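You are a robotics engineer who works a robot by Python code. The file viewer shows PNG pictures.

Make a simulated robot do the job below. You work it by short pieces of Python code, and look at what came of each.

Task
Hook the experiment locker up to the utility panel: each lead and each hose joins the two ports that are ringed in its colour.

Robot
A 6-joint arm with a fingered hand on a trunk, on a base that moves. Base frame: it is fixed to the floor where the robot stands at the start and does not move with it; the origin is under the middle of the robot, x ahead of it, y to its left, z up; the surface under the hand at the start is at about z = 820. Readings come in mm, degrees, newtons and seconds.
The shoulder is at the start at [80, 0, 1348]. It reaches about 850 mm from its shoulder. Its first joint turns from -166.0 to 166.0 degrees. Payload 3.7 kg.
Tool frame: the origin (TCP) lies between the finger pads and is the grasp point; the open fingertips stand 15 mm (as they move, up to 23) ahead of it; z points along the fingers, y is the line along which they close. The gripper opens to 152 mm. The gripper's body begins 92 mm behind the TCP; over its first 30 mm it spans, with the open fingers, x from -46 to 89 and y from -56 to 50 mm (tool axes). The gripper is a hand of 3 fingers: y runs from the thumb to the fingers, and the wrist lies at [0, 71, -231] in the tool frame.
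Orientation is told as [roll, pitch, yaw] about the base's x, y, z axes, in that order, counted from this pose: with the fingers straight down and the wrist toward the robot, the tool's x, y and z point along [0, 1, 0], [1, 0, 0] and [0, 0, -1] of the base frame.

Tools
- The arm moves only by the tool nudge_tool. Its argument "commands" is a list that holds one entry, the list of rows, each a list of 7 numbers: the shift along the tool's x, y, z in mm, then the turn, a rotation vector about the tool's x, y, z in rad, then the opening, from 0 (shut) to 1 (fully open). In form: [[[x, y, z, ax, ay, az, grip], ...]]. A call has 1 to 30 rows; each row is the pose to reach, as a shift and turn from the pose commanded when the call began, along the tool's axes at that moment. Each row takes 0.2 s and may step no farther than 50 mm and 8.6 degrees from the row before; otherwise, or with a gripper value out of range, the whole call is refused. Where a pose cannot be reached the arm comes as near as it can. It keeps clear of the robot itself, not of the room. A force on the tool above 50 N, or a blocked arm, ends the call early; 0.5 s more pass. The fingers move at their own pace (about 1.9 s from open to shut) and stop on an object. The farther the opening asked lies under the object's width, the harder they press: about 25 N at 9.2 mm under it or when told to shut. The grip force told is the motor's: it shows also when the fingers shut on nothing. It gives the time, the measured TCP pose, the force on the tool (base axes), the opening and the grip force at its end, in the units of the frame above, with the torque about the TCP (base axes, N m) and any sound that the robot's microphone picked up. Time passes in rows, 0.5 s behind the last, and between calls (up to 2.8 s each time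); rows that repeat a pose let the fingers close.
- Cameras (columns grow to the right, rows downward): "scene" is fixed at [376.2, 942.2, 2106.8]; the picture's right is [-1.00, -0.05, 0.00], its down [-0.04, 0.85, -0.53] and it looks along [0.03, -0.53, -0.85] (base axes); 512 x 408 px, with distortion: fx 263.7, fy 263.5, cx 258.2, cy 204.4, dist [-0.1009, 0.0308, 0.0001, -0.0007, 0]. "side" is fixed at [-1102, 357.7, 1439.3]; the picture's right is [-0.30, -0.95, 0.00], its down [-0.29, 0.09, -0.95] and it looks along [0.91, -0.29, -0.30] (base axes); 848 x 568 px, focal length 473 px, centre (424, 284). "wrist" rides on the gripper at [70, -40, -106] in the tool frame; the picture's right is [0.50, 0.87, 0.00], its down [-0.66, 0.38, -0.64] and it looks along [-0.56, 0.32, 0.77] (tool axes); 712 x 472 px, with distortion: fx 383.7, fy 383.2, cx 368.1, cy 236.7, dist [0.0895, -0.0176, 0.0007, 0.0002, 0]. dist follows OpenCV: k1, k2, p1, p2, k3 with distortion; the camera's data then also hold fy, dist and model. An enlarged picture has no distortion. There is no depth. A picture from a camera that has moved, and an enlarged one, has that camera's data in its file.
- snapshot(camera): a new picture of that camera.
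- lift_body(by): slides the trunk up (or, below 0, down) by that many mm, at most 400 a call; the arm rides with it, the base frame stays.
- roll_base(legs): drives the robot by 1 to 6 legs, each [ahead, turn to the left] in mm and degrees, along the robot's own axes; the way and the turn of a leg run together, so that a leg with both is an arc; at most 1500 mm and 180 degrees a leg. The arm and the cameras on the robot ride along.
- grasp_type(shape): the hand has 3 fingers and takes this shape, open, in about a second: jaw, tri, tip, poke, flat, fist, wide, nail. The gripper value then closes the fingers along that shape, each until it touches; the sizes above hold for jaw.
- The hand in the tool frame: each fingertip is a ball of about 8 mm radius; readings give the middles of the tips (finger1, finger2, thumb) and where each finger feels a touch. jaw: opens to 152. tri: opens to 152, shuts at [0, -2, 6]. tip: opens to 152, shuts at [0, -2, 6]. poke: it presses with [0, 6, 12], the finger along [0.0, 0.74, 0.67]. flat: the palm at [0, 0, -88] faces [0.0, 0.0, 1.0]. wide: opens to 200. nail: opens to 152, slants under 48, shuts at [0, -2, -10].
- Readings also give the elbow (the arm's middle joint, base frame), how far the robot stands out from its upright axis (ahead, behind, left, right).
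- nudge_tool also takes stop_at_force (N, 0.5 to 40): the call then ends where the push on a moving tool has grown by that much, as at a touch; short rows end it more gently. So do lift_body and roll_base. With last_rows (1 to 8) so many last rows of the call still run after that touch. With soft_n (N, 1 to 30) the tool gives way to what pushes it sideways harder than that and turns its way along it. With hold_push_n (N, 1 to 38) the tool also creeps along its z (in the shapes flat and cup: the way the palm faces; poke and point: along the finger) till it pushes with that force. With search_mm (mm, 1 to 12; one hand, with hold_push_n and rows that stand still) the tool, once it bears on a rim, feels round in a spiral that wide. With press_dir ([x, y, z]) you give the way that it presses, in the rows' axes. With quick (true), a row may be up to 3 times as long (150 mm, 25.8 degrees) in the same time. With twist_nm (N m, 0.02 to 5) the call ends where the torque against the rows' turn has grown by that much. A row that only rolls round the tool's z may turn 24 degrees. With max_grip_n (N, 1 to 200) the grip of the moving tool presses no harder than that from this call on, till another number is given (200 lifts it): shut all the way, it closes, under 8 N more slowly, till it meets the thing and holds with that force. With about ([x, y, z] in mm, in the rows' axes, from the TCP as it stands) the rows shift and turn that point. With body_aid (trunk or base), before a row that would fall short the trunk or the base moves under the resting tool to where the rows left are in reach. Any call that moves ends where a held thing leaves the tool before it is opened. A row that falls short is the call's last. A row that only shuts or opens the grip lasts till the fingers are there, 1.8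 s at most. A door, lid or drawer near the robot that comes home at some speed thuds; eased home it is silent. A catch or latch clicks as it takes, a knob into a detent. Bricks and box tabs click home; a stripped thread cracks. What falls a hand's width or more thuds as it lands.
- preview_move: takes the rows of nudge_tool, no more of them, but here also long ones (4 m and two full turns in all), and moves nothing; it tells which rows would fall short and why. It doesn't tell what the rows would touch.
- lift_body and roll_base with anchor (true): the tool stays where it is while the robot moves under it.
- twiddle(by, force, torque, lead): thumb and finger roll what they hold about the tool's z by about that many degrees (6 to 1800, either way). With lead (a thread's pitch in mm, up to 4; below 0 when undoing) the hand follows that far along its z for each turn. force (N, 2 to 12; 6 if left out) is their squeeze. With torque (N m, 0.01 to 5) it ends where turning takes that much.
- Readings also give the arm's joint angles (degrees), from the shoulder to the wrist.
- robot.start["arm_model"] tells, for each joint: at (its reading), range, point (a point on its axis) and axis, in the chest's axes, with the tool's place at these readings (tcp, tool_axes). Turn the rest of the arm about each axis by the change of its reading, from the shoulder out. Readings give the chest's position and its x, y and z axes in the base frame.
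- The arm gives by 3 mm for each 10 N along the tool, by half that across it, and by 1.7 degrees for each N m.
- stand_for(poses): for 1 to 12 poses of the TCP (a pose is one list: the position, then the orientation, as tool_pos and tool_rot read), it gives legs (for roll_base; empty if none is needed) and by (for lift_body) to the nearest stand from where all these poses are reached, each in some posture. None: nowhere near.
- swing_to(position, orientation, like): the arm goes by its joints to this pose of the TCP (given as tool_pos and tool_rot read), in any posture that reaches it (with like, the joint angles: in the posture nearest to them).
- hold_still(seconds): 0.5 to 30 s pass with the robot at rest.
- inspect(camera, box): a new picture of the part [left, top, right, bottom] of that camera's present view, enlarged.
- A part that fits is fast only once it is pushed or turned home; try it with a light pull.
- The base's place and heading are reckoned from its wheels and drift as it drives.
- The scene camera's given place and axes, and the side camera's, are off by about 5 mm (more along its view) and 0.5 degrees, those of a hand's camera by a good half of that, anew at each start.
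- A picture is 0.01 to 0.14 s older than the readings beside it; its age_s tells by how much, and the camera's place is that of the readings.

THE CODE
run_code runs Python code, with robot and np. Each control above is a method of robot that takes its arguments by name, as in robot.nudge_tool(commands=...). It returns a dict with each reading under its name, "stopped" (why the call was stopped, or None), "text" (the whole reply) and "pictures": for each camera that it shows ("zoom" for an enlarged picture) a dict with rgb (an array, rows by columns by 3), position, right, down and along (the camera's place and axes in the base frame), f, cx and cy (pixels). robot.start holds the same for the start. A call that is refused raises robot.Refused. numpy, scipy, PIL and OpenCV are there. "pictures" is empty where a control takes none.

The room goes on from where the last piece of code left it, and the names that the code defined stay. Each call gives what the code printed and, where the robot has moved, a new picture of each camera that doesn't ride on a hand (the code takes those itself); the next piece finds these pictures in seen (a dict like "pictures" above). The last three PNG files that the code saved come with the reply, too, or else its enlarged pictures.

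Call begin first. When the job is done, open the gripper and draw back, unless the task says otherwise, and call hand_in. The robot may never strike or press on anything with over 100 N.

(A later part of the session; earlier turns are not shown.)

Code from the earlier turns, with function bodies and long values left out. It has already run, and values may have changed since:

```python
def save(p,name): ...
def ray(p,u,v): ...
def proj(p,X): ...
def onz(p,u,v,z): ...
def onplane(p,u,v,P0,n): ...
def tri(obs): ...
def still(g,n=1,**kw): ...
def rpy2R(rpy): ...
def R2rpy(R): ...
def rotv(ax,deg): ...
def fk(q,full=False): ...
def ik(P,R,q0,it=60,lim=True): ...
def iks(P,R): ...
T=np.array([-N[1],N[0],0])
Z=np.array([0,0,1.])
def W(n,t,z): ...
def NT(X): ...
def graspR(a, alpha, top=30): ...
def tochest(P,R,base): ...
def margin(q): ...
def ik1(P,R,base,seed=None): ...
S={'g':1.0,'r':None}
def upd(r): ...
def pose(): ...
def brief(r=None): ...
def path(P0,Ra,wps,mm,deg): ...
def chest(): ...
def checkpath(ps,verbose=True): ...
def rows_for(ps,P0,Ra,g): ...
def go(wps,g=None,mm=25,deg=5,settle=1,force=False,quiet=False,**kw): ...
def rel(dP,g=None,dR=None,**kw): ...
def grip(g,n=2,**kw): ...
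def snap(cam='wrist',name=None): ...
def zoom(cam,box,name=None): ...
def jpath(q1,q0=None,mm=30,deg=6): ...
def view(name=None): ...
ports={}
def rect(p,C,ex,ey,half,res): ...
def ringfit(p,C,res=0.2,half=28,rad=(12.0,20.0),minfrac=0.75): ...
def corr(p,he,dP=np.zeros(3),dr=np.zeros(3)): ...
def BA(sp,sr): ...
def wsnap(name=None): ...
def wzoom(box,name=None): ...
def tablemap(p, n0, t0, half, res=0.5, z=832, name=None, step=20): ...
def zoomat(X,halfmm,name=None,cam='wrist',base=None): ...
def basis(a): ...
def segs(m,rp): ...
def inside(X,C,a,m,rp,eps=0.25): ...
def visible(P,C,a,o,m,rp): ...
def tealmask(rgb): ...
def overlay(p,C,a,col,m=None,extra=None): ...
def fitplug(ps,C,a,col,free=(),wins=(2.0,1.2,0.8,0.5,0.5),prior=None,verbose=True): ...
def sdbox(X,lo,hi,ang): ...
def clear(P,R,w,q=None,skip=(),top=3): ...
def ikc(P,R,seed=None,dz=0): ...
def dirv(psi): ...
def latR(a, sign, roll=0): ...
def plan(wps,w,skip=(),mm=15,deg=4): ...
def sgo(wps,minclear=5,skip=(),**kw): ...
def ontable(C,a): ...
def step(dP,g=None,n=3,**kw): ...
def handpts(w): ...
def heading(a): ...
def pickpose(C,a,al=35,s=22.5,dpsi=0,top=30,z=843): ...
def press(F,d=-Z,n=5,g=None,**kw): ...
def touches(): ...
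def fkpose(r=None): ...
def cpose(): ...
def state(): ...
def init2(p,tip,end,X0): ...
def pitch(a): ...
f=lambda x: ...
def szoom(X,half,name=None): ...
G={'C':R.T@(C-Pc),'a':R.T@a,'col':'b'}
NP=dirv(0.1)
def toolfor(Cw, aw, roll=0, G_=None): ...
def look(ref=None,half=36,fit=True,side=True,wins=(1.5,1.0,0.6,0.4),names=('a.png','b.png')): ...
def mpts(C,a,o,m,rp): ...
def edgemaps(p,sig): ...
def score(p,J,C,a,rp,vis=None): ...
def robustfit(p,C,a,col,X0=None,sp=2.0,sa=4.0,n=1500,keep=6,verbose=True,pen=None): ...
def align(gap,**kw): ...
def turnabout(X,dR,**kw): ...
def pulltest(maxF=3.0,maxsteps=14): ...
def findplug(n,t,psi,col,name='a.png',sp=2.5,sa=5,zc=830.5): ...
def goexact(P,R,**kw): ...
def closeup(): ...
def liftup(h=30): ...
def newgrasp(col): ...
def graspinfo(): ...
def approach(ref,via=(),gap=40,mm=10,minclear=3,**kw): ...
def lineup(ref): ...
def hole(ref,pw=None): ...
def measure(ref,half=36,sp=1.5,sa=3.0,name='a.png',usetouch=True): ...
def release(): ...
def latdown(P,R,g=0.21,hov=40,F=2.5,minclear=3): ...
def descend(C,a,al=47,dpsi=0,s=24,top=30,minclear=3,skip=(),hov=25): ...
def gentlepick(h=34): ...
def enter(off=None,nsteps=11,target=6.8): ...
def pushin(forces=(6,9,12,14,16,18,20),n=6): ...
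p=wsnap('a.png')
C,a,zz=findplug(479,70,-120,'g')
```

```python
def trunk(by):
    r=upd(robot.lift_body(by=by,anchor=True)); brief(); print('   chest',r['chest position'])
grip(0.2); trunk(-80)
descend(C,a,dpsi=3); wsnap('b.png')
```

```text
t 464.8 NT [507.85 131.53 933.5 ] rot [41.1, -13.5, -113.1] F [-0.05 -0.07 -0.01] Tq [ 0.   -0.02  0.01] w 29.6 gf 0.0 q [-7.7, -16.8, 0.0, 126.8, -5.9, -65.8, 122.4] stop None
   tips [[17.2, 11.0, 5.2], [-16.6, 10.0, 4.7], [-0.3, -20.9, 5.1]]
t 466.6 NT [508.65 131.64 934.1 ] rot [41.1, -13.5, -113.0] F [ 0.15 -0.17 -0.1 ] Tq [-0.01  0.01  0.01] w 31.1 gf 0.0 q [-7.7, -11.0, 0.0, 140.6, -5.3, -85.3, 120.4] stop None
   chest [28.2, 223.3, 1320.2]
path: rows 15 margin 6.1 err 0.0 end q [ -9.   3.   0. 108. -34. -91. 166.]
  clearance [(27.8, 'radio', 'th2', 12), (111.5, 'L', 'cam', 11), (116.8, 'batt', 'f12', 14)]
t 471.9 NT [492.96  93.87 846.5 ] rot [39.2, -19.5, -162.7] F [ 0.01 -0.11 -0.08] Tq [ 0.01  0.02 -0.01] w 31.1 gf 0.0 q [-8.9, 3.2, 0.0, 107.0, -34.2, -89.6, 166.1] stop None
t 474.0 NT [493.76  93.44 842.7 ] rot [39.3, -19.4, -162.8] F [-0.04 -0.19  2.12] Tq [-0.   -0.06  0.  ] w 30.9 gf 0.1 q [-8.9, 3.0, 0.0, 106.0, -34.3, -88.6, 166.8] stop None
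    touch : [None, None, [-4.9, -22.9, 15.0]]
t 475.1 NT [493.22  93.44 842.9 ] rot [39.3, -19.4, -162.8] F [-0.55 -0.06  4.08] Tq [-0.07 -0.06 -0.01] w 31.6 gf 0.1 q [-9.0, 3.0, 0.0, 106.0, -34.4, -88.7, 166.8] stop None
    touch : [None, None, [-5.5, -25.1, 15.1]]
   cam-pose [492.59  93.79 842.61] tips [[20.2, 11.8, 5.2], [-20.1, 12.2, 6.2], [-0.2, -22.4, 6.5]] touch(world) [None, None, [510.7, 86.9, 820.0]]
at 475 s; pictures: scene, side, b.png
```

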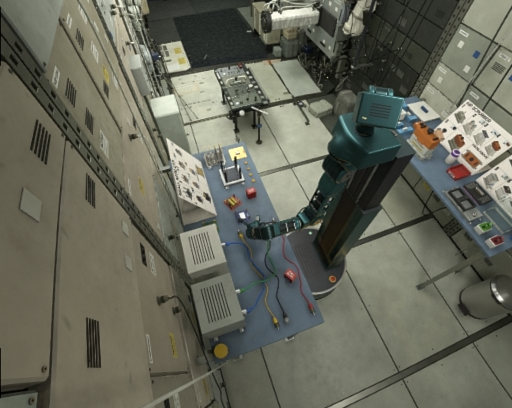

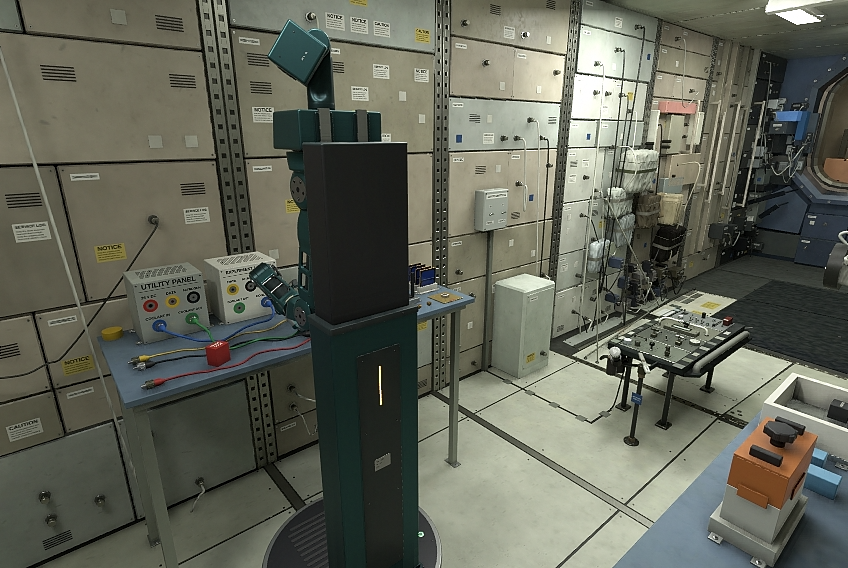

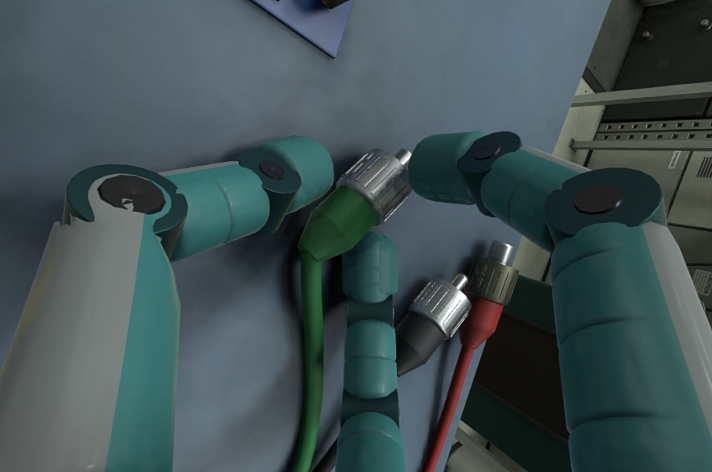

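```python
def gentlepick(h=34):
    grip(0.178,3); press(4,n=4); state()
    grip(0.157,3); state()
    if S['r']['grip_force']<1.5: press(4,n=3); grip(0.136,3); state()
    r=rel([0,0,10],mm=2,settle=2); state()
    if r['stopped']: return False
    for g in (0.125,0.095):
        if S['g']-g>0.021: grip(g,3)
    r=rel([0,0,h-10],mm=4,settle=3); state()
    return not r['stopped']
if gentlepick(): newgrasp('g'); graspinfo()
```

```text
t 476.2 NT [493.61  93.61 842.5 ] rot [39.3, -19.5, -162.7] F [-0.3   0.14  3.26] Tq [-0.04 -0.01  0.01] w 25.8 gf 0.0 q [-9.0, 3.1, 0.0, 105.9, -34.3, -88.6, 166.9] stop None
    touch : [None, [-17.5, 6.1, 12.2], [-5.8, -21.7, 12.3]]
   tips [[20.7, 10.9, 7.2], [-18.7, 9.9, 6.6], [0.2, -20.5, 5.9]]
t 477.5 NT [492.98  93.65 840.3 ] rot [39.4, -19.4, -162.9] F [-0.41 -0.26  3.71] Tq [-0.02 -0.02 -0.04] w 28.3 gf 0.0 q [-9.0, 3.0, 0.0, 106.0, -34.3, -88.7, 166.9] stop None
    touch : [None, [-19.7, 6.1, 15.5], [-5.3, -22.4, 15.1]]
   cam-pose [492.64  93.89 842.23] tips [[18.8, 11.0, 5.4], [-20.1, 11.1, 6.6], [0.2, -20.5, 5.9]] touch(world) [None, [479.3, 100.4, 821.2], [508.2, 87.0, 820.6]]
t 478.5 NT [493.35  93.5  840.2 ] rot [39.4, -19.5, -162.8] F [-0.26 -0.27  3.86] Tq [-0.08  0.05  0.  ] w 26.2 gf 6.3 q [-9.0, 3.1, 0.0, 105.8, -34.4, -88.7, 166.8] stop None
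    touch : [[9.0, 9.2, 11.9], [-12.8, 5.3, 4.7], [-2.7, -14.0, 4.5]]
   tips [[13.3, 7.6, 3.2], [-16.7, 10.3, 5.1], [0.3, -20.2, 5.1]]
   cam-pose [493.56  93.   842.37] tips [[13.3, 7.6, 3.2], [-16.7, 10.3, 5.1], [0.3, -20.2, 5.1]] touch(world) [[482.5, 79.4, 842.2], [485.3, 100.6, 833.1], [504.9, 91.3, 832.8]]
t 480.4 NT [493.07  92.53 850.1 ] rot [39.2, -19.4, -162.7] F [ 0.05  0.35 -0.53] Tq [ 0.02  0.   -0.01] w 26.1 gf 2.9 q [-9.0, 3.3, 0.0, 107.7, -34.2, -90.3, 165.8] stop None
    touch : [None, [-13.0, 4.5, 5.3], [-4.2, -15.0, 5.7]]
   cam-pose [492.09  93.65 850.39] tips [[14.0, 8.0, 5.3], [-18.8, 10.1, 6.2], [0.6, -22.0, 4.6]] touch(world) [None, [484.3, 101.0, 840.3], [503.8, 92.3, 838.7]]
t 481.5 NT [493.03  92.44 850.  ] rot [39.2, -19.4, -162.7] F [-0.04 -0.07 -0.31] Tq [0.03 0.02 0.03] w 24.1 gf 10.4 q [-9.0, 3.2, 0.0, 107.7, -34.2, -90.2, 165.8] stop None
    touch : [[4.2, 4.9, 8.9], [-12.7, 5.4, 5.1], [-4.4, -15.2, 5.6]]
   tips [[7.9, 5.4, 1.5], [-16.1, 9.0, 5.3], [-0.5, -19.1, 5.1]]
t 482.6 NT [493.07  92.53 850.2 ] rot [39.3, -19.4, -162.7] F [ 0.1  -0.12 -0.07] Tq [ 0.05 -0.    0.04] w 23.4 gf 17.3 q [-9.0, 3.3, 0.0, 107.7, -34.2, -90.3, 165.8] stop None
    touch : [[1.2, 3.2, 8.4], [-13.1, 4.3, 4.7], [-3.4, -14.7, 4.8]]
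   tips [[6.4, 4.6, 1.4], [-16.1, 9.0, 5.3], [-0.2, -17.3, 5.2]]
t 484.9 NT [493.17  94.65 873.6 ] rot [39.2, -19.4, -162.7] F [-0.01 -0.31 -0.14] Tq [-0.01  0.03  0.03] w 23.8 gf 17.3 q [-9.1, 4.4, 0.0, 111.7, -34.4, -94.6, 162.9] stop None
    touch : [[0.8, 2.2, 5.3], [-13.0, 5.0, 6.1], [-3.4, -13.9, 4.3]]
   cam-pose [493.3   93.7  874.19] tips [[6.4, 4.6, 1.4], [-16.1, 9.0, 5.3], [0.5, -17.2, 4.8]] touch(world) [[489.7, 90.0, 871.5], [484.8, 100.6, 863.6], [504.5, 92.7, 864.4]]
   in hand [ 0.44  1.69 29.4 ] [0.37 0.23 0.9 ] changed [-6.06 -2.11  3.4 ] 10.0 deg heading -117.8 pitch -21.2
   in hand [ 0.5   1.65 29.3 ] [0.37 0.23 0.9 ] changed [ 0.06 -0.03 -0.11] 0.1 deg heading -117.9 pitch -21.3
   alpha 25.7 contacts (s,up,side) [[21.4, 10.9, -0.6], [25.1, 1.0, -9.9], [27.5, 0.8, 11.2]] TCP [27.  11.6  0.8]
at 485 s; pictures: scene, side, a.png
```

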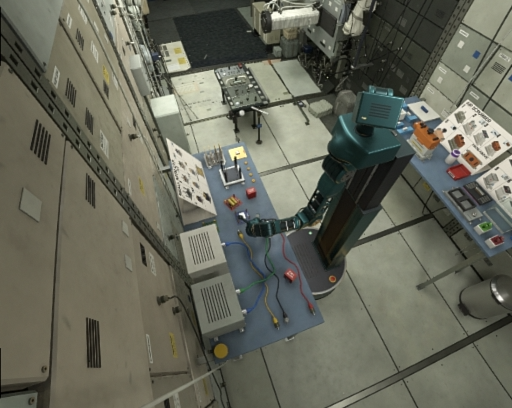

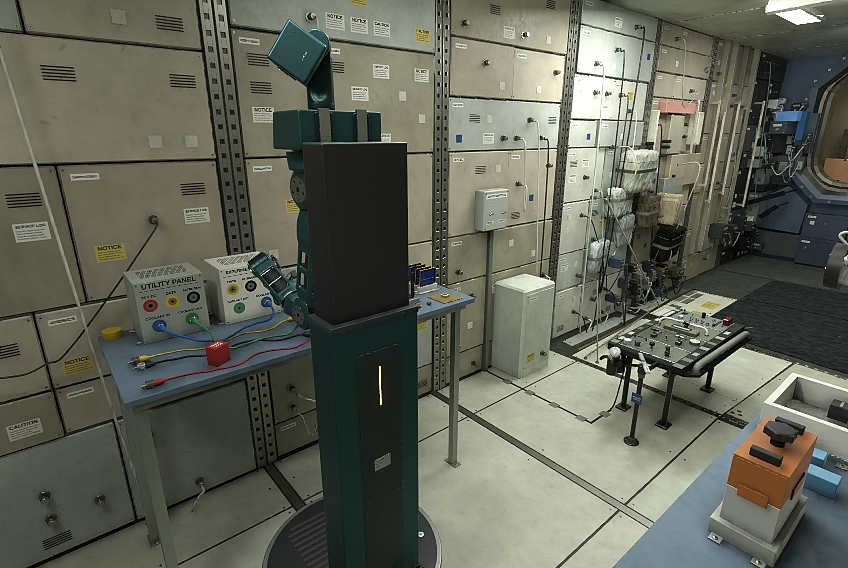

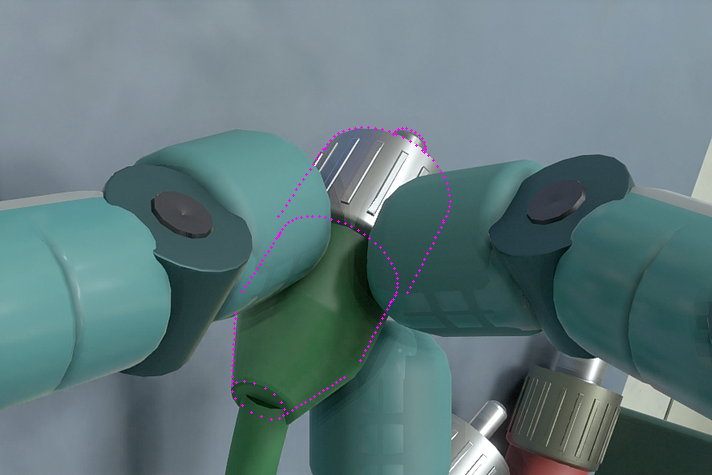

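```python
v1=toolfor(W(520,80,900),dirv(-90)); v2=toolfor(W(620,110,930),dirv(-55)); v3=toolfor(W(675,215,935),dirv(-15))
sgo([v1,v2,v3],mm=10,deg=3,settle=2); state()
zoom('scene',[220,200,340,350],'b.png'); zoom('side',[100,255,310,395],'c.png'); measure(None)
```

```text
path: rows 29 margin 11.4 err 0.0 end q [ -4.  -3.   0. 124.  22. -74.  61.]
  clearance [(32.2, 'radio', 'th2', 0), (36.7, 'table', 'f22', 0), (36.8, 'L', 'f12', 28), (107.4, 'U', 'th1', 28)]
t 493.9 NT [649.07 221.59 948.3 ] rot [60.8, -26.3, -68.5] F [ 0.35  0.05 -0.49] Tq [-0.01 -0.03  0.01] w 24.3 gf 17.6 q [-3.9, -3.3, 0.0, 123.6, 22.6, -73.5, 60.7] stop None
    touch : [[1.5, 2.2, 4.8], [-11.6, 4.8, 4.3], [-1.6, -14.7, 4.0]]
   cam-pose [650.26 221.29 947.55] tips [[7.2, 3.3, 1.6], [-15.1, 8.4, 3.4], [0.5, -17.2, 4.8]] touch(world) [[655.2, 218.8, 947.6], [648.3, 211.6, 938.7], [653.1, 233.0, 938.0]]
   in hand [ 0.52  1.25 28.41] [0.36 0.24 0.9 ] changed [ 0.02 -0.41 -0.89] 0.9 deg heading -16.2 pitch -0.2
at 494 s; pictures: scene, side, b.png, c.png, a.png
```

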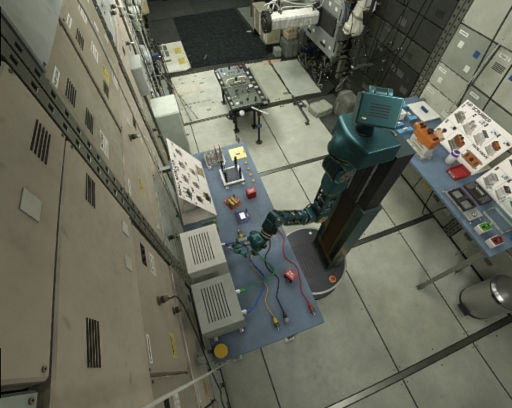

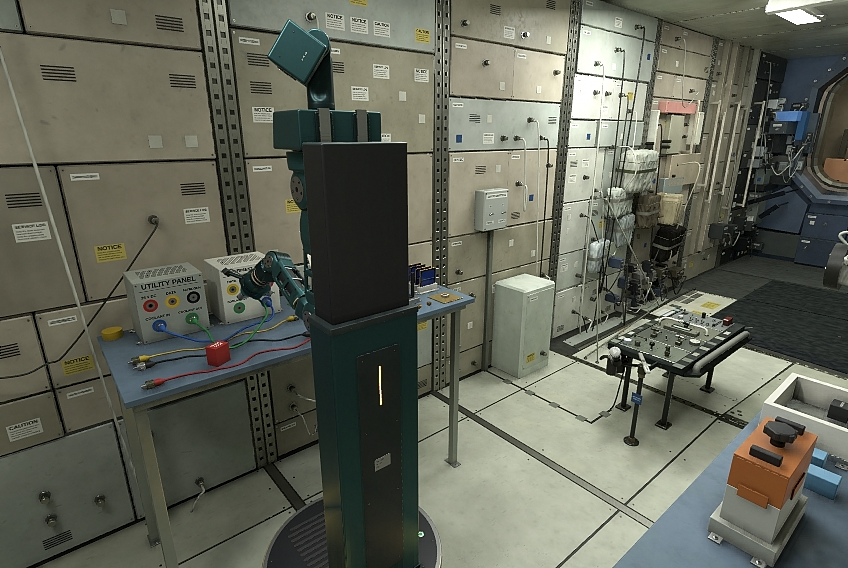

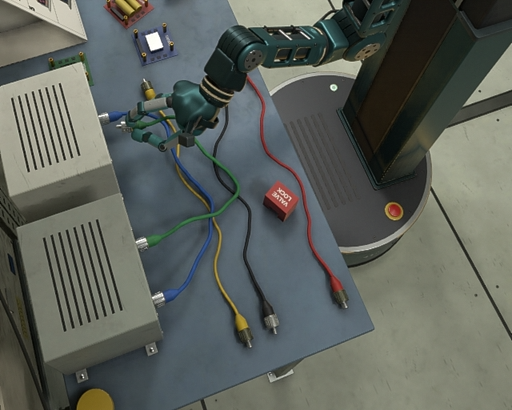

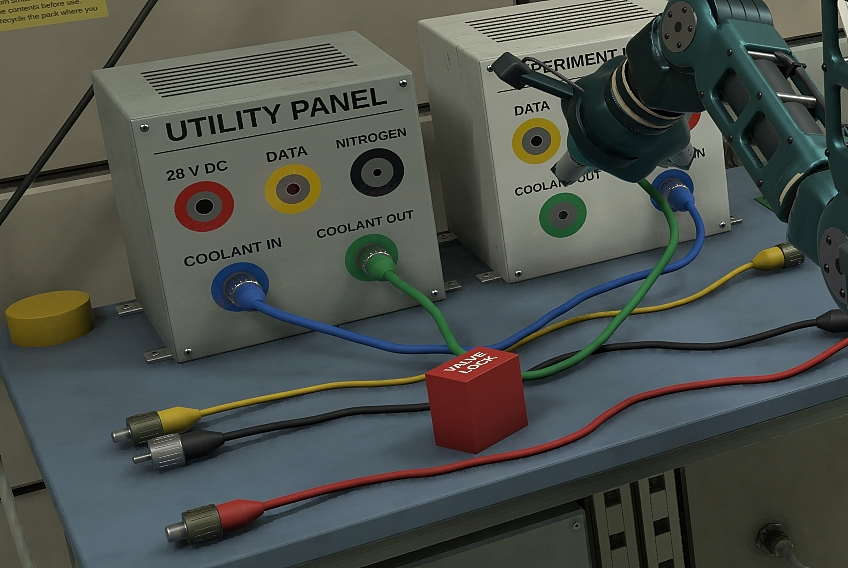

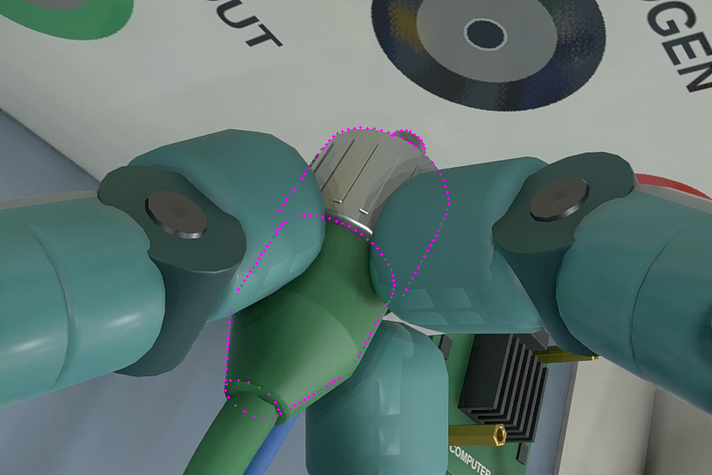

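```python
def lineup(ref):
    measure(ref); align(19); measure(ref); align(12.5); measure(ref,sp=1,sa=2); graspinfo(); zoomat(ports[ref]-6*NP,16,'b.png')
approach('Lg',via=[toolfor(W(680,254,915),dirv(0))],gap=28)
lineup('Lg'); zoom('scene',[220,200,340,350],'c.png');
```

```text
path: rows 10 margin 23.4 err 0.0 end q [  1.   1.   0. 105.  39. -71.  36.]
  clearance [(42.1, 'table', 'f21', 9), (74.1, 'U', 'th1', 9), (138.6, 'cube', 'palm', 7), (150.0, 'comp', 'f20', 9)]
path: rows 8 margin 23.4 err 0.0 end q [  1.  -3.   0. 111.  39. -72.  36.]
  clearance [(33.3, 'L', 'f12', 7), (44.1, 'table', 'f21', 7), (89.4, 'U', 'th1', 7)]
t 497.2 NT [655.82 254.56 884.5 ] rot [61.0, -26.0, -52.2] F [ 0.34 -0.21 -0.4 ] Tq [ 0.01 -0.02  0.  ] w 24.2 gf 17.4 q [1.1, -3.3, 0.0, 109.3, 39.3, -71.2, 35.5] stop None
    touch : [[0.5, 1.4, 4.5], [-12.0, 5.1, 4.2], [-1.9, -14.1, 3.3]]
   in hand [ 0.71  1.08 28.05] [0.34 0.24 0.91] changed [ 0.18 -0.17 -0.36] 1.5 deg heading -0.6 pitch -1.3
   ring off [-0.47 -0.42  1.19] radii [12.14 20.07] frac 0.89
   tip-hole (n,t,z) [-15.77  -0.58  -0.06] collar gap 26.4
t 498.7 NT [663.15 255.37 884.8 ] rot [62.3, -26.3, -52.2] F [ 0.16 -0.14 -0.05] Tq [ 0.01 -0.01 -0.01] w 24.2 gf 17.0 q [1.5, -2.6, 0.0, 107.5, 40.5, -70.1, 32.9] stop None
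    touch : [[0.9, 2.6, 4.9], [-12.2, 4.3, 3.8], [-1.8, -13.8, 3.3]]
   in hand [ 0.97  0.91 28.73] [0.37 0.24 0.9 ] changed [ 0.27 -0.17  0.69] 2.0 deg heading 1.2 pitch 1.5
   ring off [-1.19 -0.3   0.68] radii [12.19 20.19] frac 0.74
   tip-hole (n,t,z) [-8.2   0.28  0.05] collar gap 18.8
t 500.2 NT [669.62 255.89 884.1 ] rot [60.8, -25.9, -52.6] F [ 0.32  0.05 -0.56] Tq [-0.02  0.01 -0.01] w 24.2 gf 17.8 q [0.6, -1.0, 0.0, 106.9, 38.9, -70.8, 36.0] stop None
    touch : [[1.1, 1.1, 5.2], [-12.3, 4.8, 4.2], [-1.7, -14.0, 3.9]]
   in hand [ 1.01  1.06 28.94] [0.37 0.23 0.9 ] changed [0.04 0.14 0.2 ] 0.2 deg heading 0.4 pitch 0.1
   ring off [-0.32 -0.52  1.49] radii [12.15 20.06] frac 0.69
   tip-hole (n,t,z) [-1.46  0.15 -0.97] collar gap 12.1
   alpha 26.2 contacts (s,up,side) [[21.3, 10.5, -0.4], [26.3, 2.2, -10.3], [27.0, 2.3, 11.2]] TCP [26.6 11.5 -0.1]
at 500 s; pictures: scene, side, a.png, b.png, c.png
```

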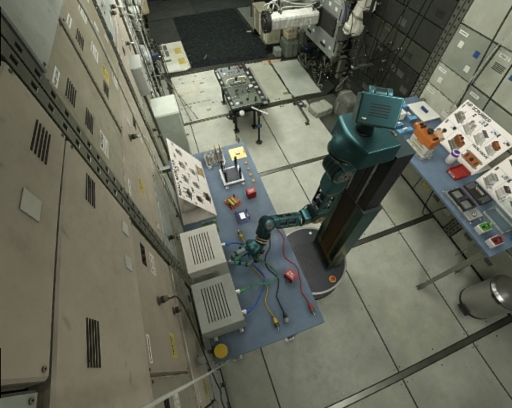

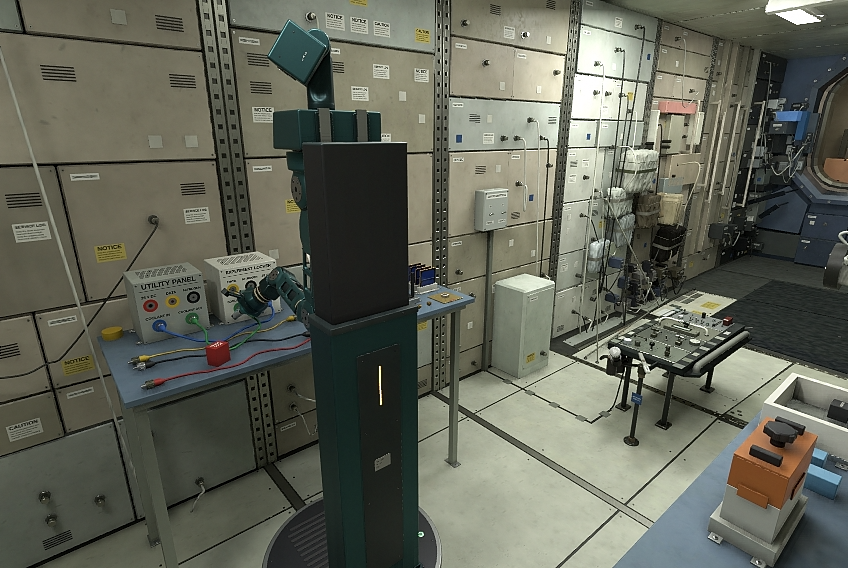

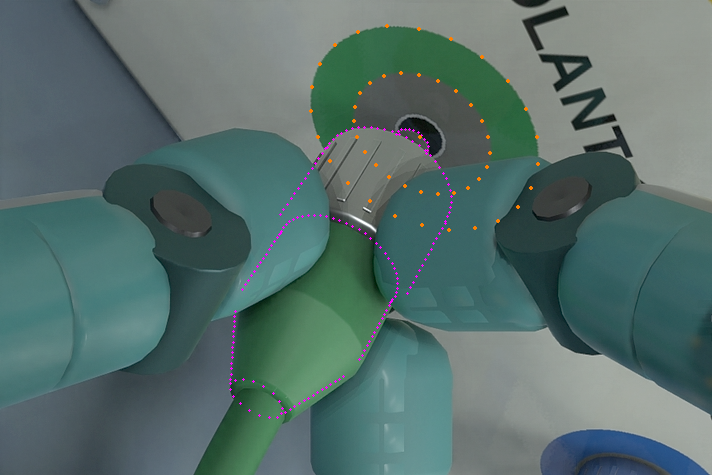

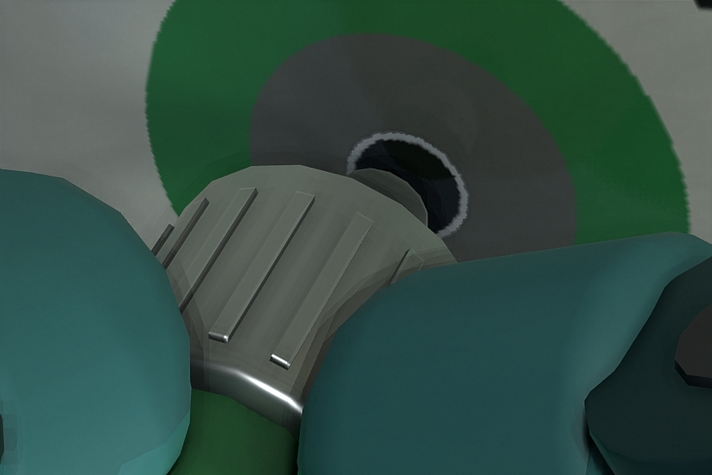

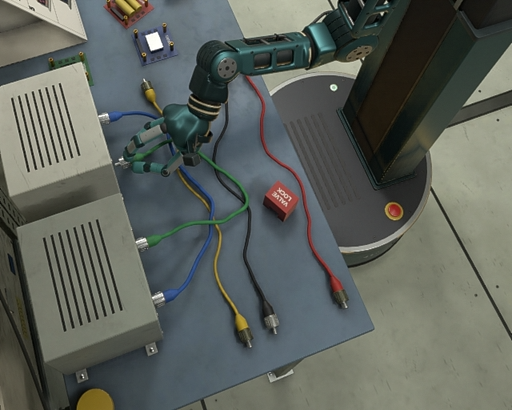

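```python
enter(off=0.2*Z)
zoomat(ports['Lg']-6*NP,16,'b.png')
ok=pushin(); state()
zoomat(ports['Lg']-20*NP,45,'c.png',cam='scene'); zoomat(ports['Lg']-15*NP,36,'a.png')
```

```text
F [-0.27 -0.29 -0.46] gap~11.5 cmd 11.0 gf 17.5 
   F [-0.12  0.06 -0.63] gap~10.3 cmd 10.2 gf 17.6 
   F [ 0.13 -0.11 -0.51] gap~9.7 cmd 9.4 gf 16.6 
   F [-0.2  -0.31 -0.42] gap~8.7 cmd 8.6 gf 17.7 
   F [-0.16 -0.27 -0.27] gap~8.6 cmd 7.8 gf 17.5 
   F [-1.25 -1.42 -1.04] gap~8.3 cmd 7.0 gf 17.5 
   F [-1.37 -1.38 -1.02] gap~7.3 cmd 6.2 gf 22.4 
   F [-2.07 -1.33 -0.53] gap~6.3 cmd 5.4 gf 24.7 
   F [-1.96 -1.36 -0.6 ] gap~6.5 cmd 4.6 gf 25.0 
   push 6 F [-4.44 -0.89 -0.04] gap~4.4 gf 24.8 heard None 
   push 9 F [-7.24 -0.98 -0.07] gap~4.1 gf 24.6 heard None 
   push 12 F [-10.62  -1.12   0.43] gap~1.3 gf 25.0 heard None 
   push 14 F [-13.31  -0.56   1.13] gap~0.8 gf 25.1 heard None 
   push 16 F [-15.43  -0.41   0.96] gap~1.7 gf 25.2 heard None 
   push 18 F [-17.49  -1.     0.18] gap~0.4 gf 24.8 heard None 
   push 20 F [-18.32  -0.92   1.62] gap~-1.7 gf 25.1 heard None 
   cam-pose [684.22 256.43 888.09] tips [[5.0, 2.8, -0.8], [-15.1, 8.7, 3.6], [-0.4, -15.5, 4.1]] touch(world) [[690.8, 255.9, 886.1], [684.3, 245.3, 877.9], [684.2, 266.2, 879.0]]
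at 523 s; pictures: scene, side, b.png, c.png, a.png
```

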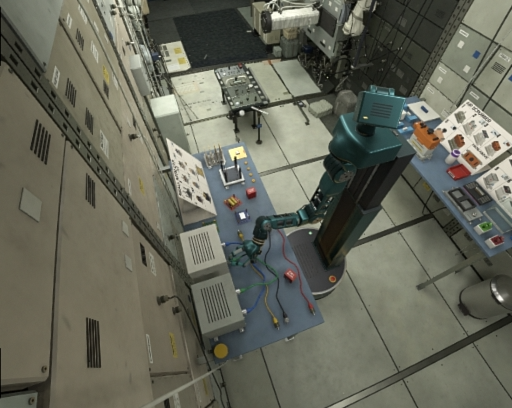

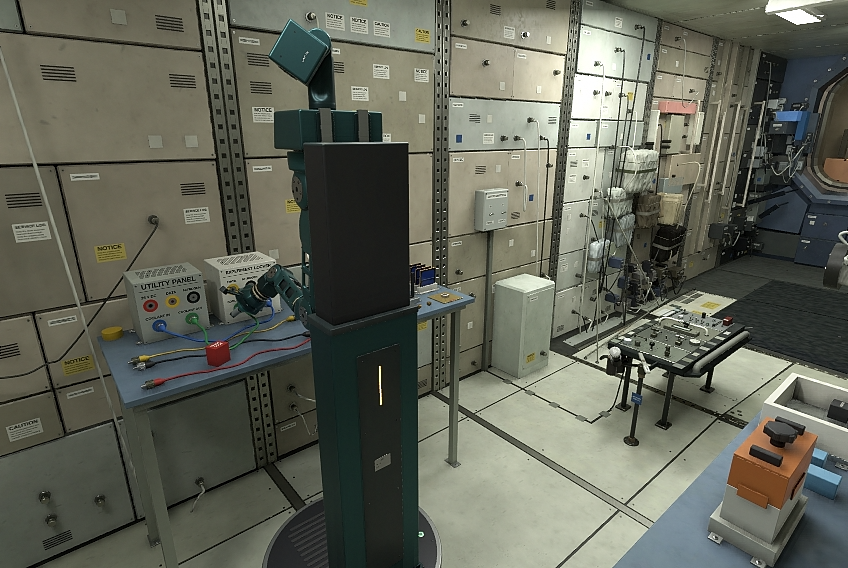

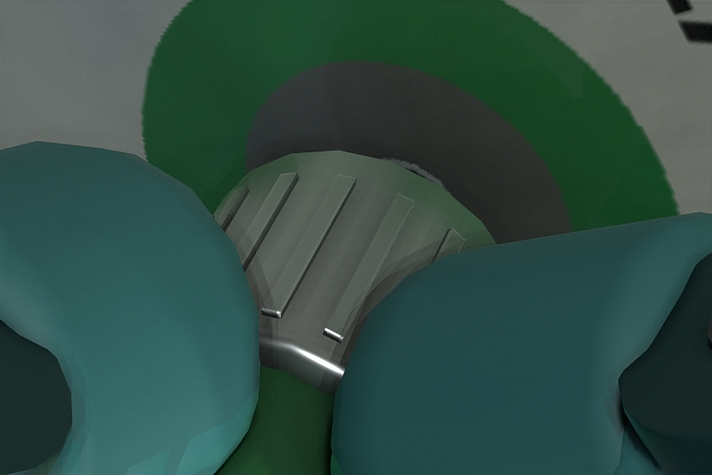

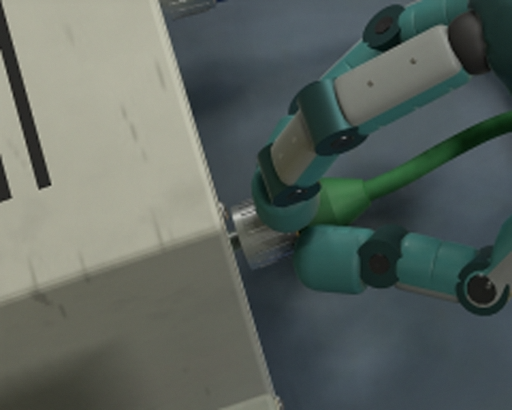

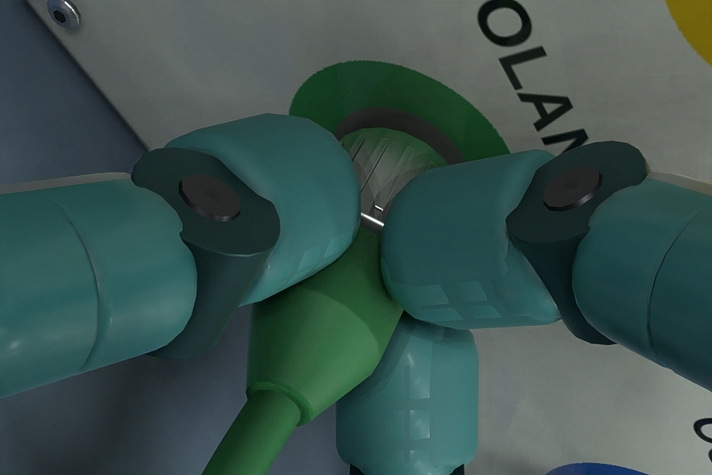

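```python
def push1(F,lat=np.zeros(3),n=6):
    P,R=pose(); d=R.T@lat
    r=upd(robot.nudge_tool(commands=[[[*map(float,d),0,0,0,S['g']]]*n],hold_push_n=F,press_dir=[float(x) for x in R.T@NP]))
    print('   push',F,'F',NT(r.get('mean force',r['contact_force'])),'TCP',NT(cpose()[0]),'gf',r['grip_force'],'heard',r.get('heard'),r['stopped'] or ''); return r
r=push1(21,-1.0*Z-0.2*T,n=5)
if not r.get('heard'): r=push1(23,-0.5*Z,n=5)
state()
zoomat(ports['Lg']-20*NP,45,'c.png',cam='scene'); zoomat(ports['Lg']-15*NP,36,'a.png')
```

```text
push 21 F [-9.87 -1.79 10.46] TCP [700.66 255.1  893.02] gf 7.3 heard None 
   push 23 F [-20.59  -0.13  14.69] TCP [697.62 255.97 894.22] gf 0.6 heard None 
   cam-pose [697.62 255.97 894.22] tips [[-7.8, -4.0, -8.7], [-6.7, 4.2, 2.6], [-0.2, -12.4, 3.9]] touch(world) [None, [702.0, 251.1, 888.6], [708.2, 269.2, 886.7]]
at 525 s; pictures: scene, side, c.png, a.png
```

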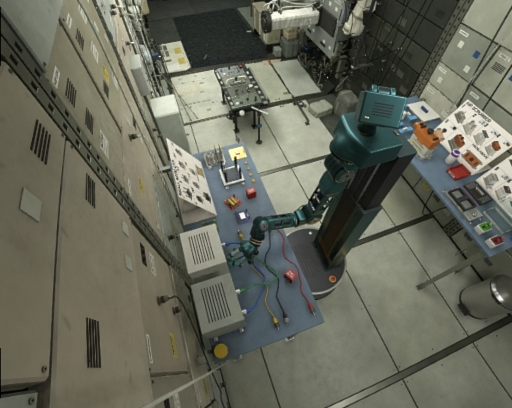

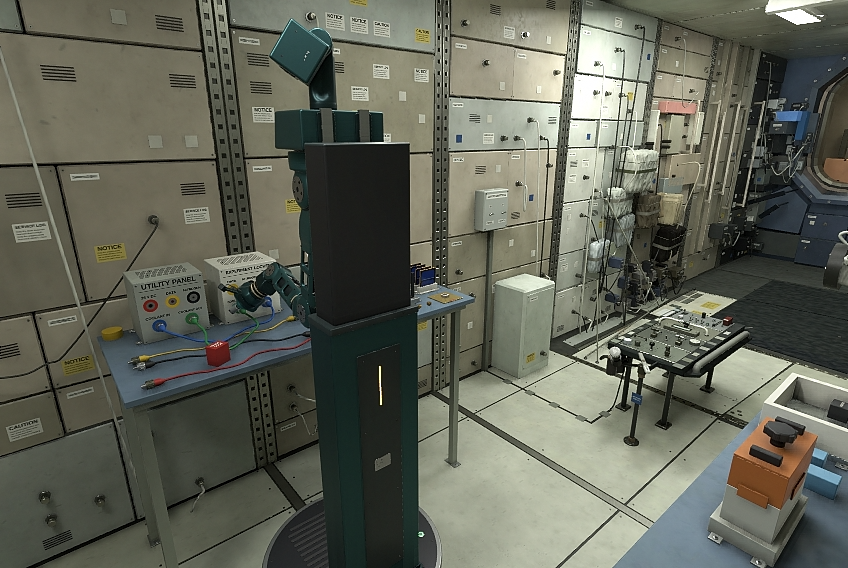

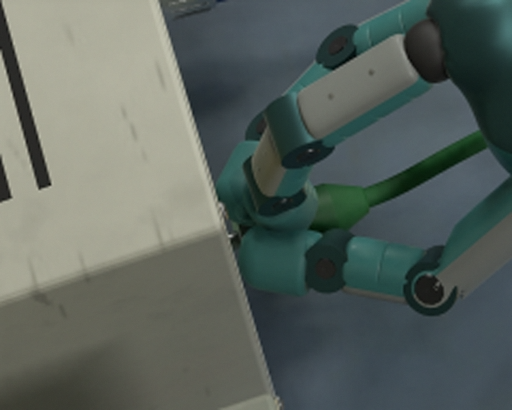

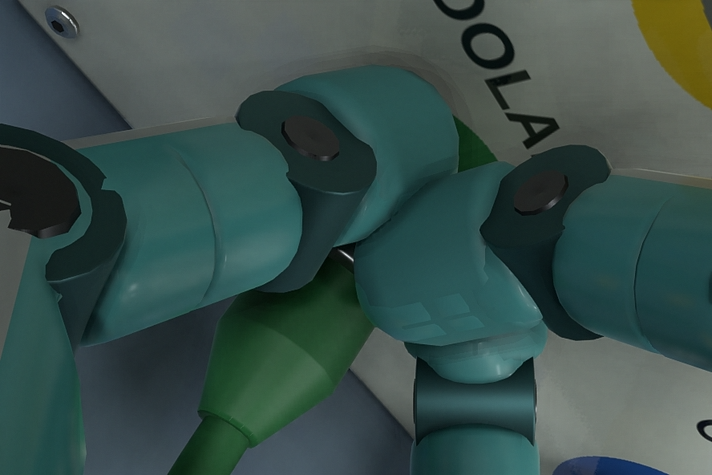

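```python
r=step(4*Z-4*NP); brief()
r=step(4*Z-4*NP); brief()
r=step(4*Z-6*NP); brief()
rel(-22*NP+12*Z,mm=4,settle=1)
grip(0.4,3)
zoomat(ports['Lg']-20*NP,40,'c.png',cam='scene'); zz=zoomat(ports['Lg']-20*NP,36,'a.png')
```

```text
t 526.1 NT [697.85 256.89 894.8 ] rot [61.1, -26.0, -52.3] F [-18.33   3.     9.92] Tq [-0.1   0.05 -0.07] w 13.7 gf 0.7 q [0.5, 4.4, 0.0, 102.2, 38.8, -71.3, 36.3] stop None
    touch : [None, [-5.3, 4.9, 6.7], [5.0, -15.1, 15.3]]
t 527.0 NT [695.97 257.86 896.8 ] rot [60.7, -25.8, -52.4] F [-11.56   3.72   5.94] Tq [ 0.03 -0.01 -0.06] w 12.7 gf 0.0 q [0.2, 3.8, 0.0, 104.1, 38.2, -72.3, 37.8] stop stopped in row 3: the held thing left the tool; the commanded pose is now the measured one
    touch : [[9.0, 7.2, 9.3], [-11.3, 11.3, 16.2], None]
    stopped in row 3 : the held thing left the tool; the commanded pose is now the measured one
t 527.9 NT [689.21 257.68 901.7 ] rot [60.6, -26.0, -52.3] F [-7.28 -0.12 -2.07] Tq [ 0.01 -0.07 -0.01] w 13.2 gf 0.1 q [0.3, 2.9, 0.0, 106.0, 38.0, -73.1, 38.4] stop None
    touch : [[14.3, 10.0, 14.3], None, None]
t 529.7 NT [671.27 256.52 915.  ] rot [60.8, -26.0, -52.5] F [ 0.85 -0.02  0.3 ] Tq [-0.01  0.01  0.01] w 13.3 gf 0.1 q [0.4, 0.2, 0.0, 112.0, 37.6, -75.7, 40.3] stop None
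t 531.3 NT [671.36 256.48 914.9 ] rot [60.8, -26.0, -52.5] F [ 0.11 -0.02  0.18] Tq [ 0.01  0.01 -0.02] w 58.4 gf 0.1 q [0.4, 0.2, 0.0, 112.0, 37.6, -75.7, 40.3] stop None
   tips [[33.9, 19.8, 6.3], [-33.1, 18.6, 7.2], [-0.2, -36.9, 7.2]]
at 531 s; pictures: scene, side, c.png, a.png
```

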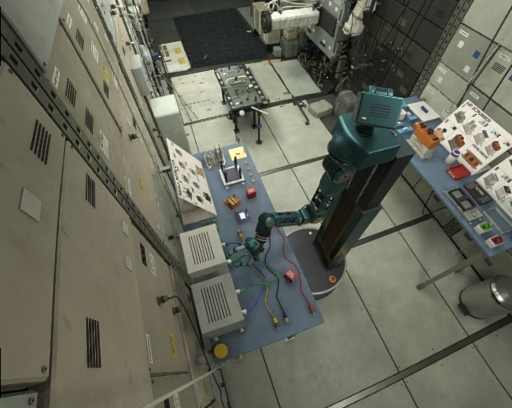

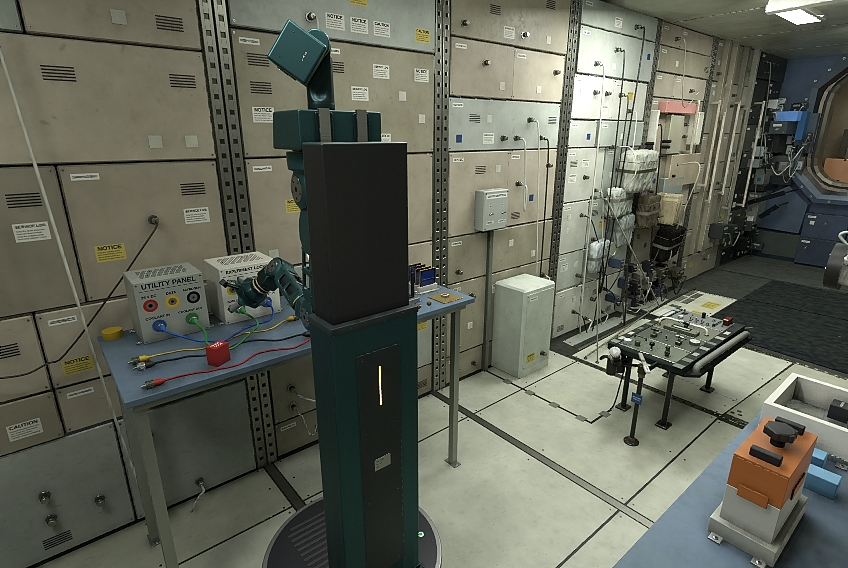

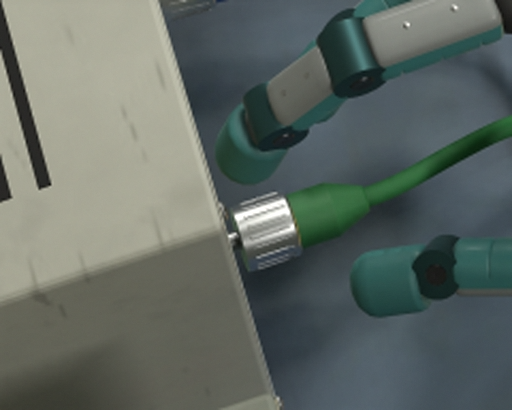

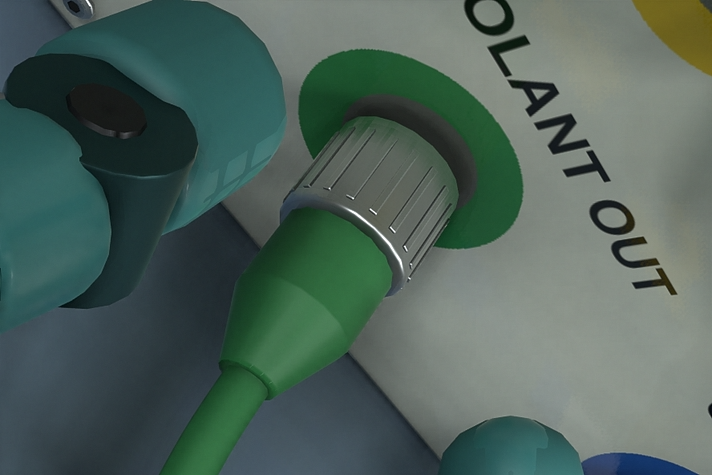

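```python
H,o=hole('Lg'); print(NT(H-ports['Lg']),o)
C,a=robustfit(zz,H-2.5*NP,NP,'g',sp=1,sa=2,n=500,keep=4,pen=lambda C,a:((np.cross(H-C,a))**2).sum()); print('gap %.1f'%((H-C)@NP),heading(a),pitch(a))
def regrasp(ref,gap,s=36,al=15,top=30):
    R=graspR(NP,al,top); X=ports[ref]-(gap+s)*NP; P=X-R@[0,0,5.0]
    rel(-8*NP,quiet=True); grip(0.23,3)
    sgo([(P+32*Z-4*NP,R),(P+12*Z,R)],mm=8,deg=3,settle=2)
    H,o=hole(ref)
    if H is not None and o[2]>0.5: P=P+(H-ports[ref]); print('   ring off',NT(H-ports[ref]),o[2])
    goexact(P,R,mm=3,settle=2,stop_at_force=4); state()
regrasp('Lg',2.5); wsnap('a.png'); zoomat(ports['Lg']-30*NP,50,'c.png',cam='scene');
```

```text
[-0.85 -0.19 -0.1 ] (array([349.41, 242.06]), array([12.22, 20.15]), np.float64(0.7055555555555556))
   cand -132.4 [706.   255.61 871.45] hd 1.4 pitch 3.5
   cand -132.4 [706.02 255.59 871.44] hd 1.3 pitch 3.5
   cand -132.4 [705.98 255.6  871.47] hd 1.3 pitch 3.5
gap 2.6 1.3631402289807544 3.530026922149286
t 533.3 NT [664.87 256.95 912.7 ] rot [60.8, -26.0, -52.5] F [ 0.13  0.33 -0.07] Tq [-0.01  0.04  0.02] w 34.0 gf 0.0 q [0.5, -1.0, 0.0, 113.4, 37.6, -75.8, 40.3] stop None
   tips [[21.3, 12.0, 5.9], [-22.2, 13.5, 5.8], [0.8, -26.1, 6.1]]
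path: rows 5 margin 33.9 err 0.0 end q [ -1.  -6.   0. 105.  43. -56.  25.]
  clearance [(21.3, 'L', 'f12', 0), (37.7, 'table', 'f21', 4), (75.4, 'U', 'th1', 4)]
t 535.2 NT [664.49 254.94 887.9 ] rot [73.0, -28.9, -59.3] F [ 0.3  -0.05  0.29] Tq [-0.02 -0.    0.04] w 34.0 gf 0.0 q [-0.4, -6.3, 0.0, 104.6, 43.5, -55.3, 24.0] stop None
   ring off [-1.34 -0.54  1.63] 0.7222222222222222
t 536.8 NT [665.74 257.78 873.2 ] rot [73.0, -28.9, -59.3] F [ 0.15  0.02 -0.34] Tq [-0.02  0.01  0.01] w 34.0 gf 0.0 q [-0.6, -6.2, 0.0, 101.7, 44.7, -53.2, 21.8] stop None
   cam-pose [664.93 256.51 873.8 ] tips [[22.3, 13.1, 5.9], [-22.2, 13.5, 5.8], [0.8, -26.1, 6.1]] touch(world) []
at 537 s; pictures: scene, side, a.png, c.png
```

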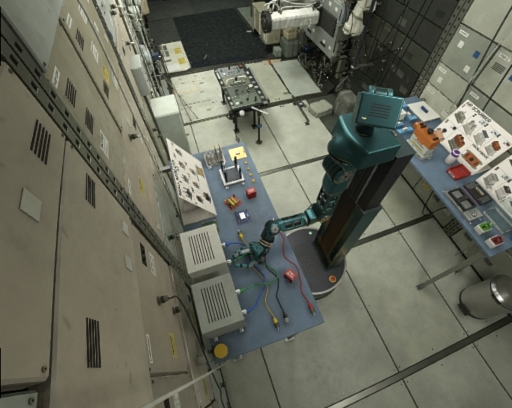

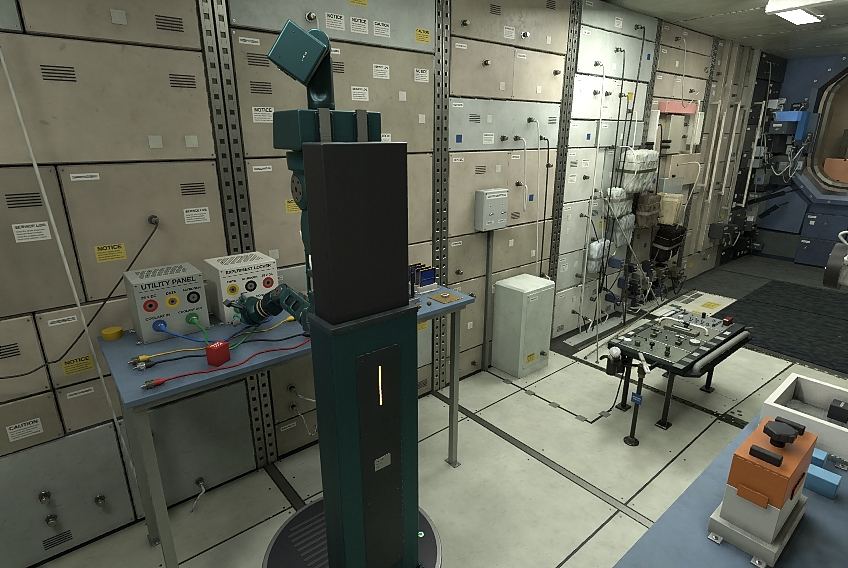

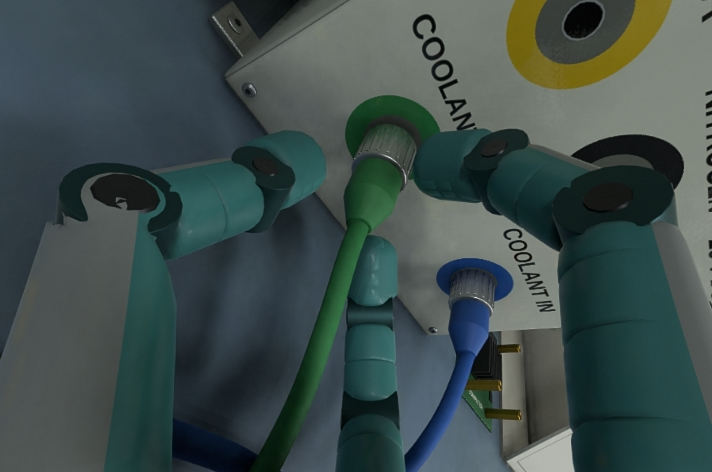

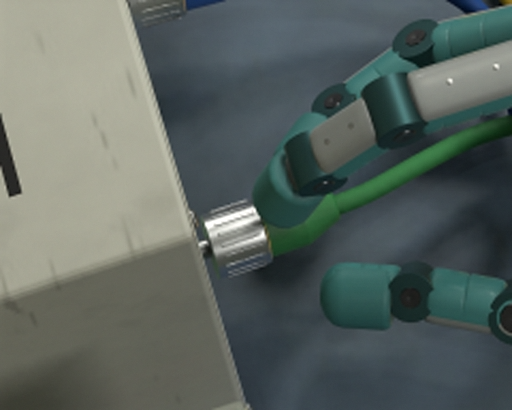

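```python
grip(0.12,3); grip(0.0,3); state()
def pushhome(forces=(8,14,18,21,24,27),maxtravel=10):
    n0=cpose()[0]@NP
    for F in forces:
        Fm=np.array(S['r']['mean force']); lat=np.clip((Fm-(Fm@NP)*NP+0.4*Z)*0.15,-0.6,0.6)
        r=push1(F,lat,n=5)
        if r.get('heard') or r['stopped']: return True
        if cpose()[0]@NP-n0>maxtravel: print('   sliding'); return False
    return False
ok=pushhome(); state()
zoomat(ports['Lg']-20*NP,40,'c.png',cam='scene'); zoomat(ports['Lg']-20*NP,36,'a.png')
```

```text
t 538.0 NT [665.33 257.84 873.3 ] rot [72.8, -28.9, -59.2] F [-0.36 -0.07  0.03] Tq [ 0.01  0.04 -0.02] w 18.6 gf 0.0 q [-0.6, -6.2, 0.0, 101.8, 44.7, -53.2, 21.9] stop None
    touch : [None, [-10.3, 8.1, 12.1], None]
   tips [[15.8, 9.7, 5.3], [-15.1, 8.8, 6.4], [-0.1, -17.0, 6.5]]
t 539.5 NT [663.49 256.21 873.2 ] rot [72.8, -28.9, -59.3] F [-1.47 -0.24  0.02] Tq [ 0.03  0.02 -0.04] w 12.6 gf 11.0 q [-0.6, -6.3, 0.0, 101.9, 44.6, -53.2, 22.0] stop None
    touch : [[7.4, 4.7, 7.1], [-11.2, 6.2, 12.9], [0.7, -5.5, 7.8]]
   tips [[11.5, 7.5, 6.1], [-13.6, 7.5, 5.2], [-0.6, -9.8, 4.3]]
   cam-pose [663.98 255.29 874.35] tips [[11.5, 7.5, 6.1], [-13.6, 7.5, 5.2], [-0.6, -9.8, 4.3]] touch(world) [[673.1, 255.0, 881.0], [674.8, 244.4, 864.6], [670.9, 260.4, 870.3]]
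   push 8 F [-7.56 -1.51  0.33] TCP [663.9  257.06 874.86] gf 23.1 heard None 
   push 14 F [-12.88  -1.66   1.11] TCP [664.27 257.07 874.74] gf 25.1 heard None 
   push 18 F [-15.33  -1.39   1.57] TCP [666.1  256.11 874.64] gf 25.1 heard snap 
   cam-pose [666.1  256.11 874.64] tips [[11.0, 6.7, 5.5], [-13.6, 7.5, 5.2], [0.5, -9.7, 3.7]] touch(world) [[676.8, 256.8, 881.2], [678.2, 246.1, 864.3], [674.4, 261.3, 868.0]]
at 543 s; pictures: scene, side, c.png, a.png
```

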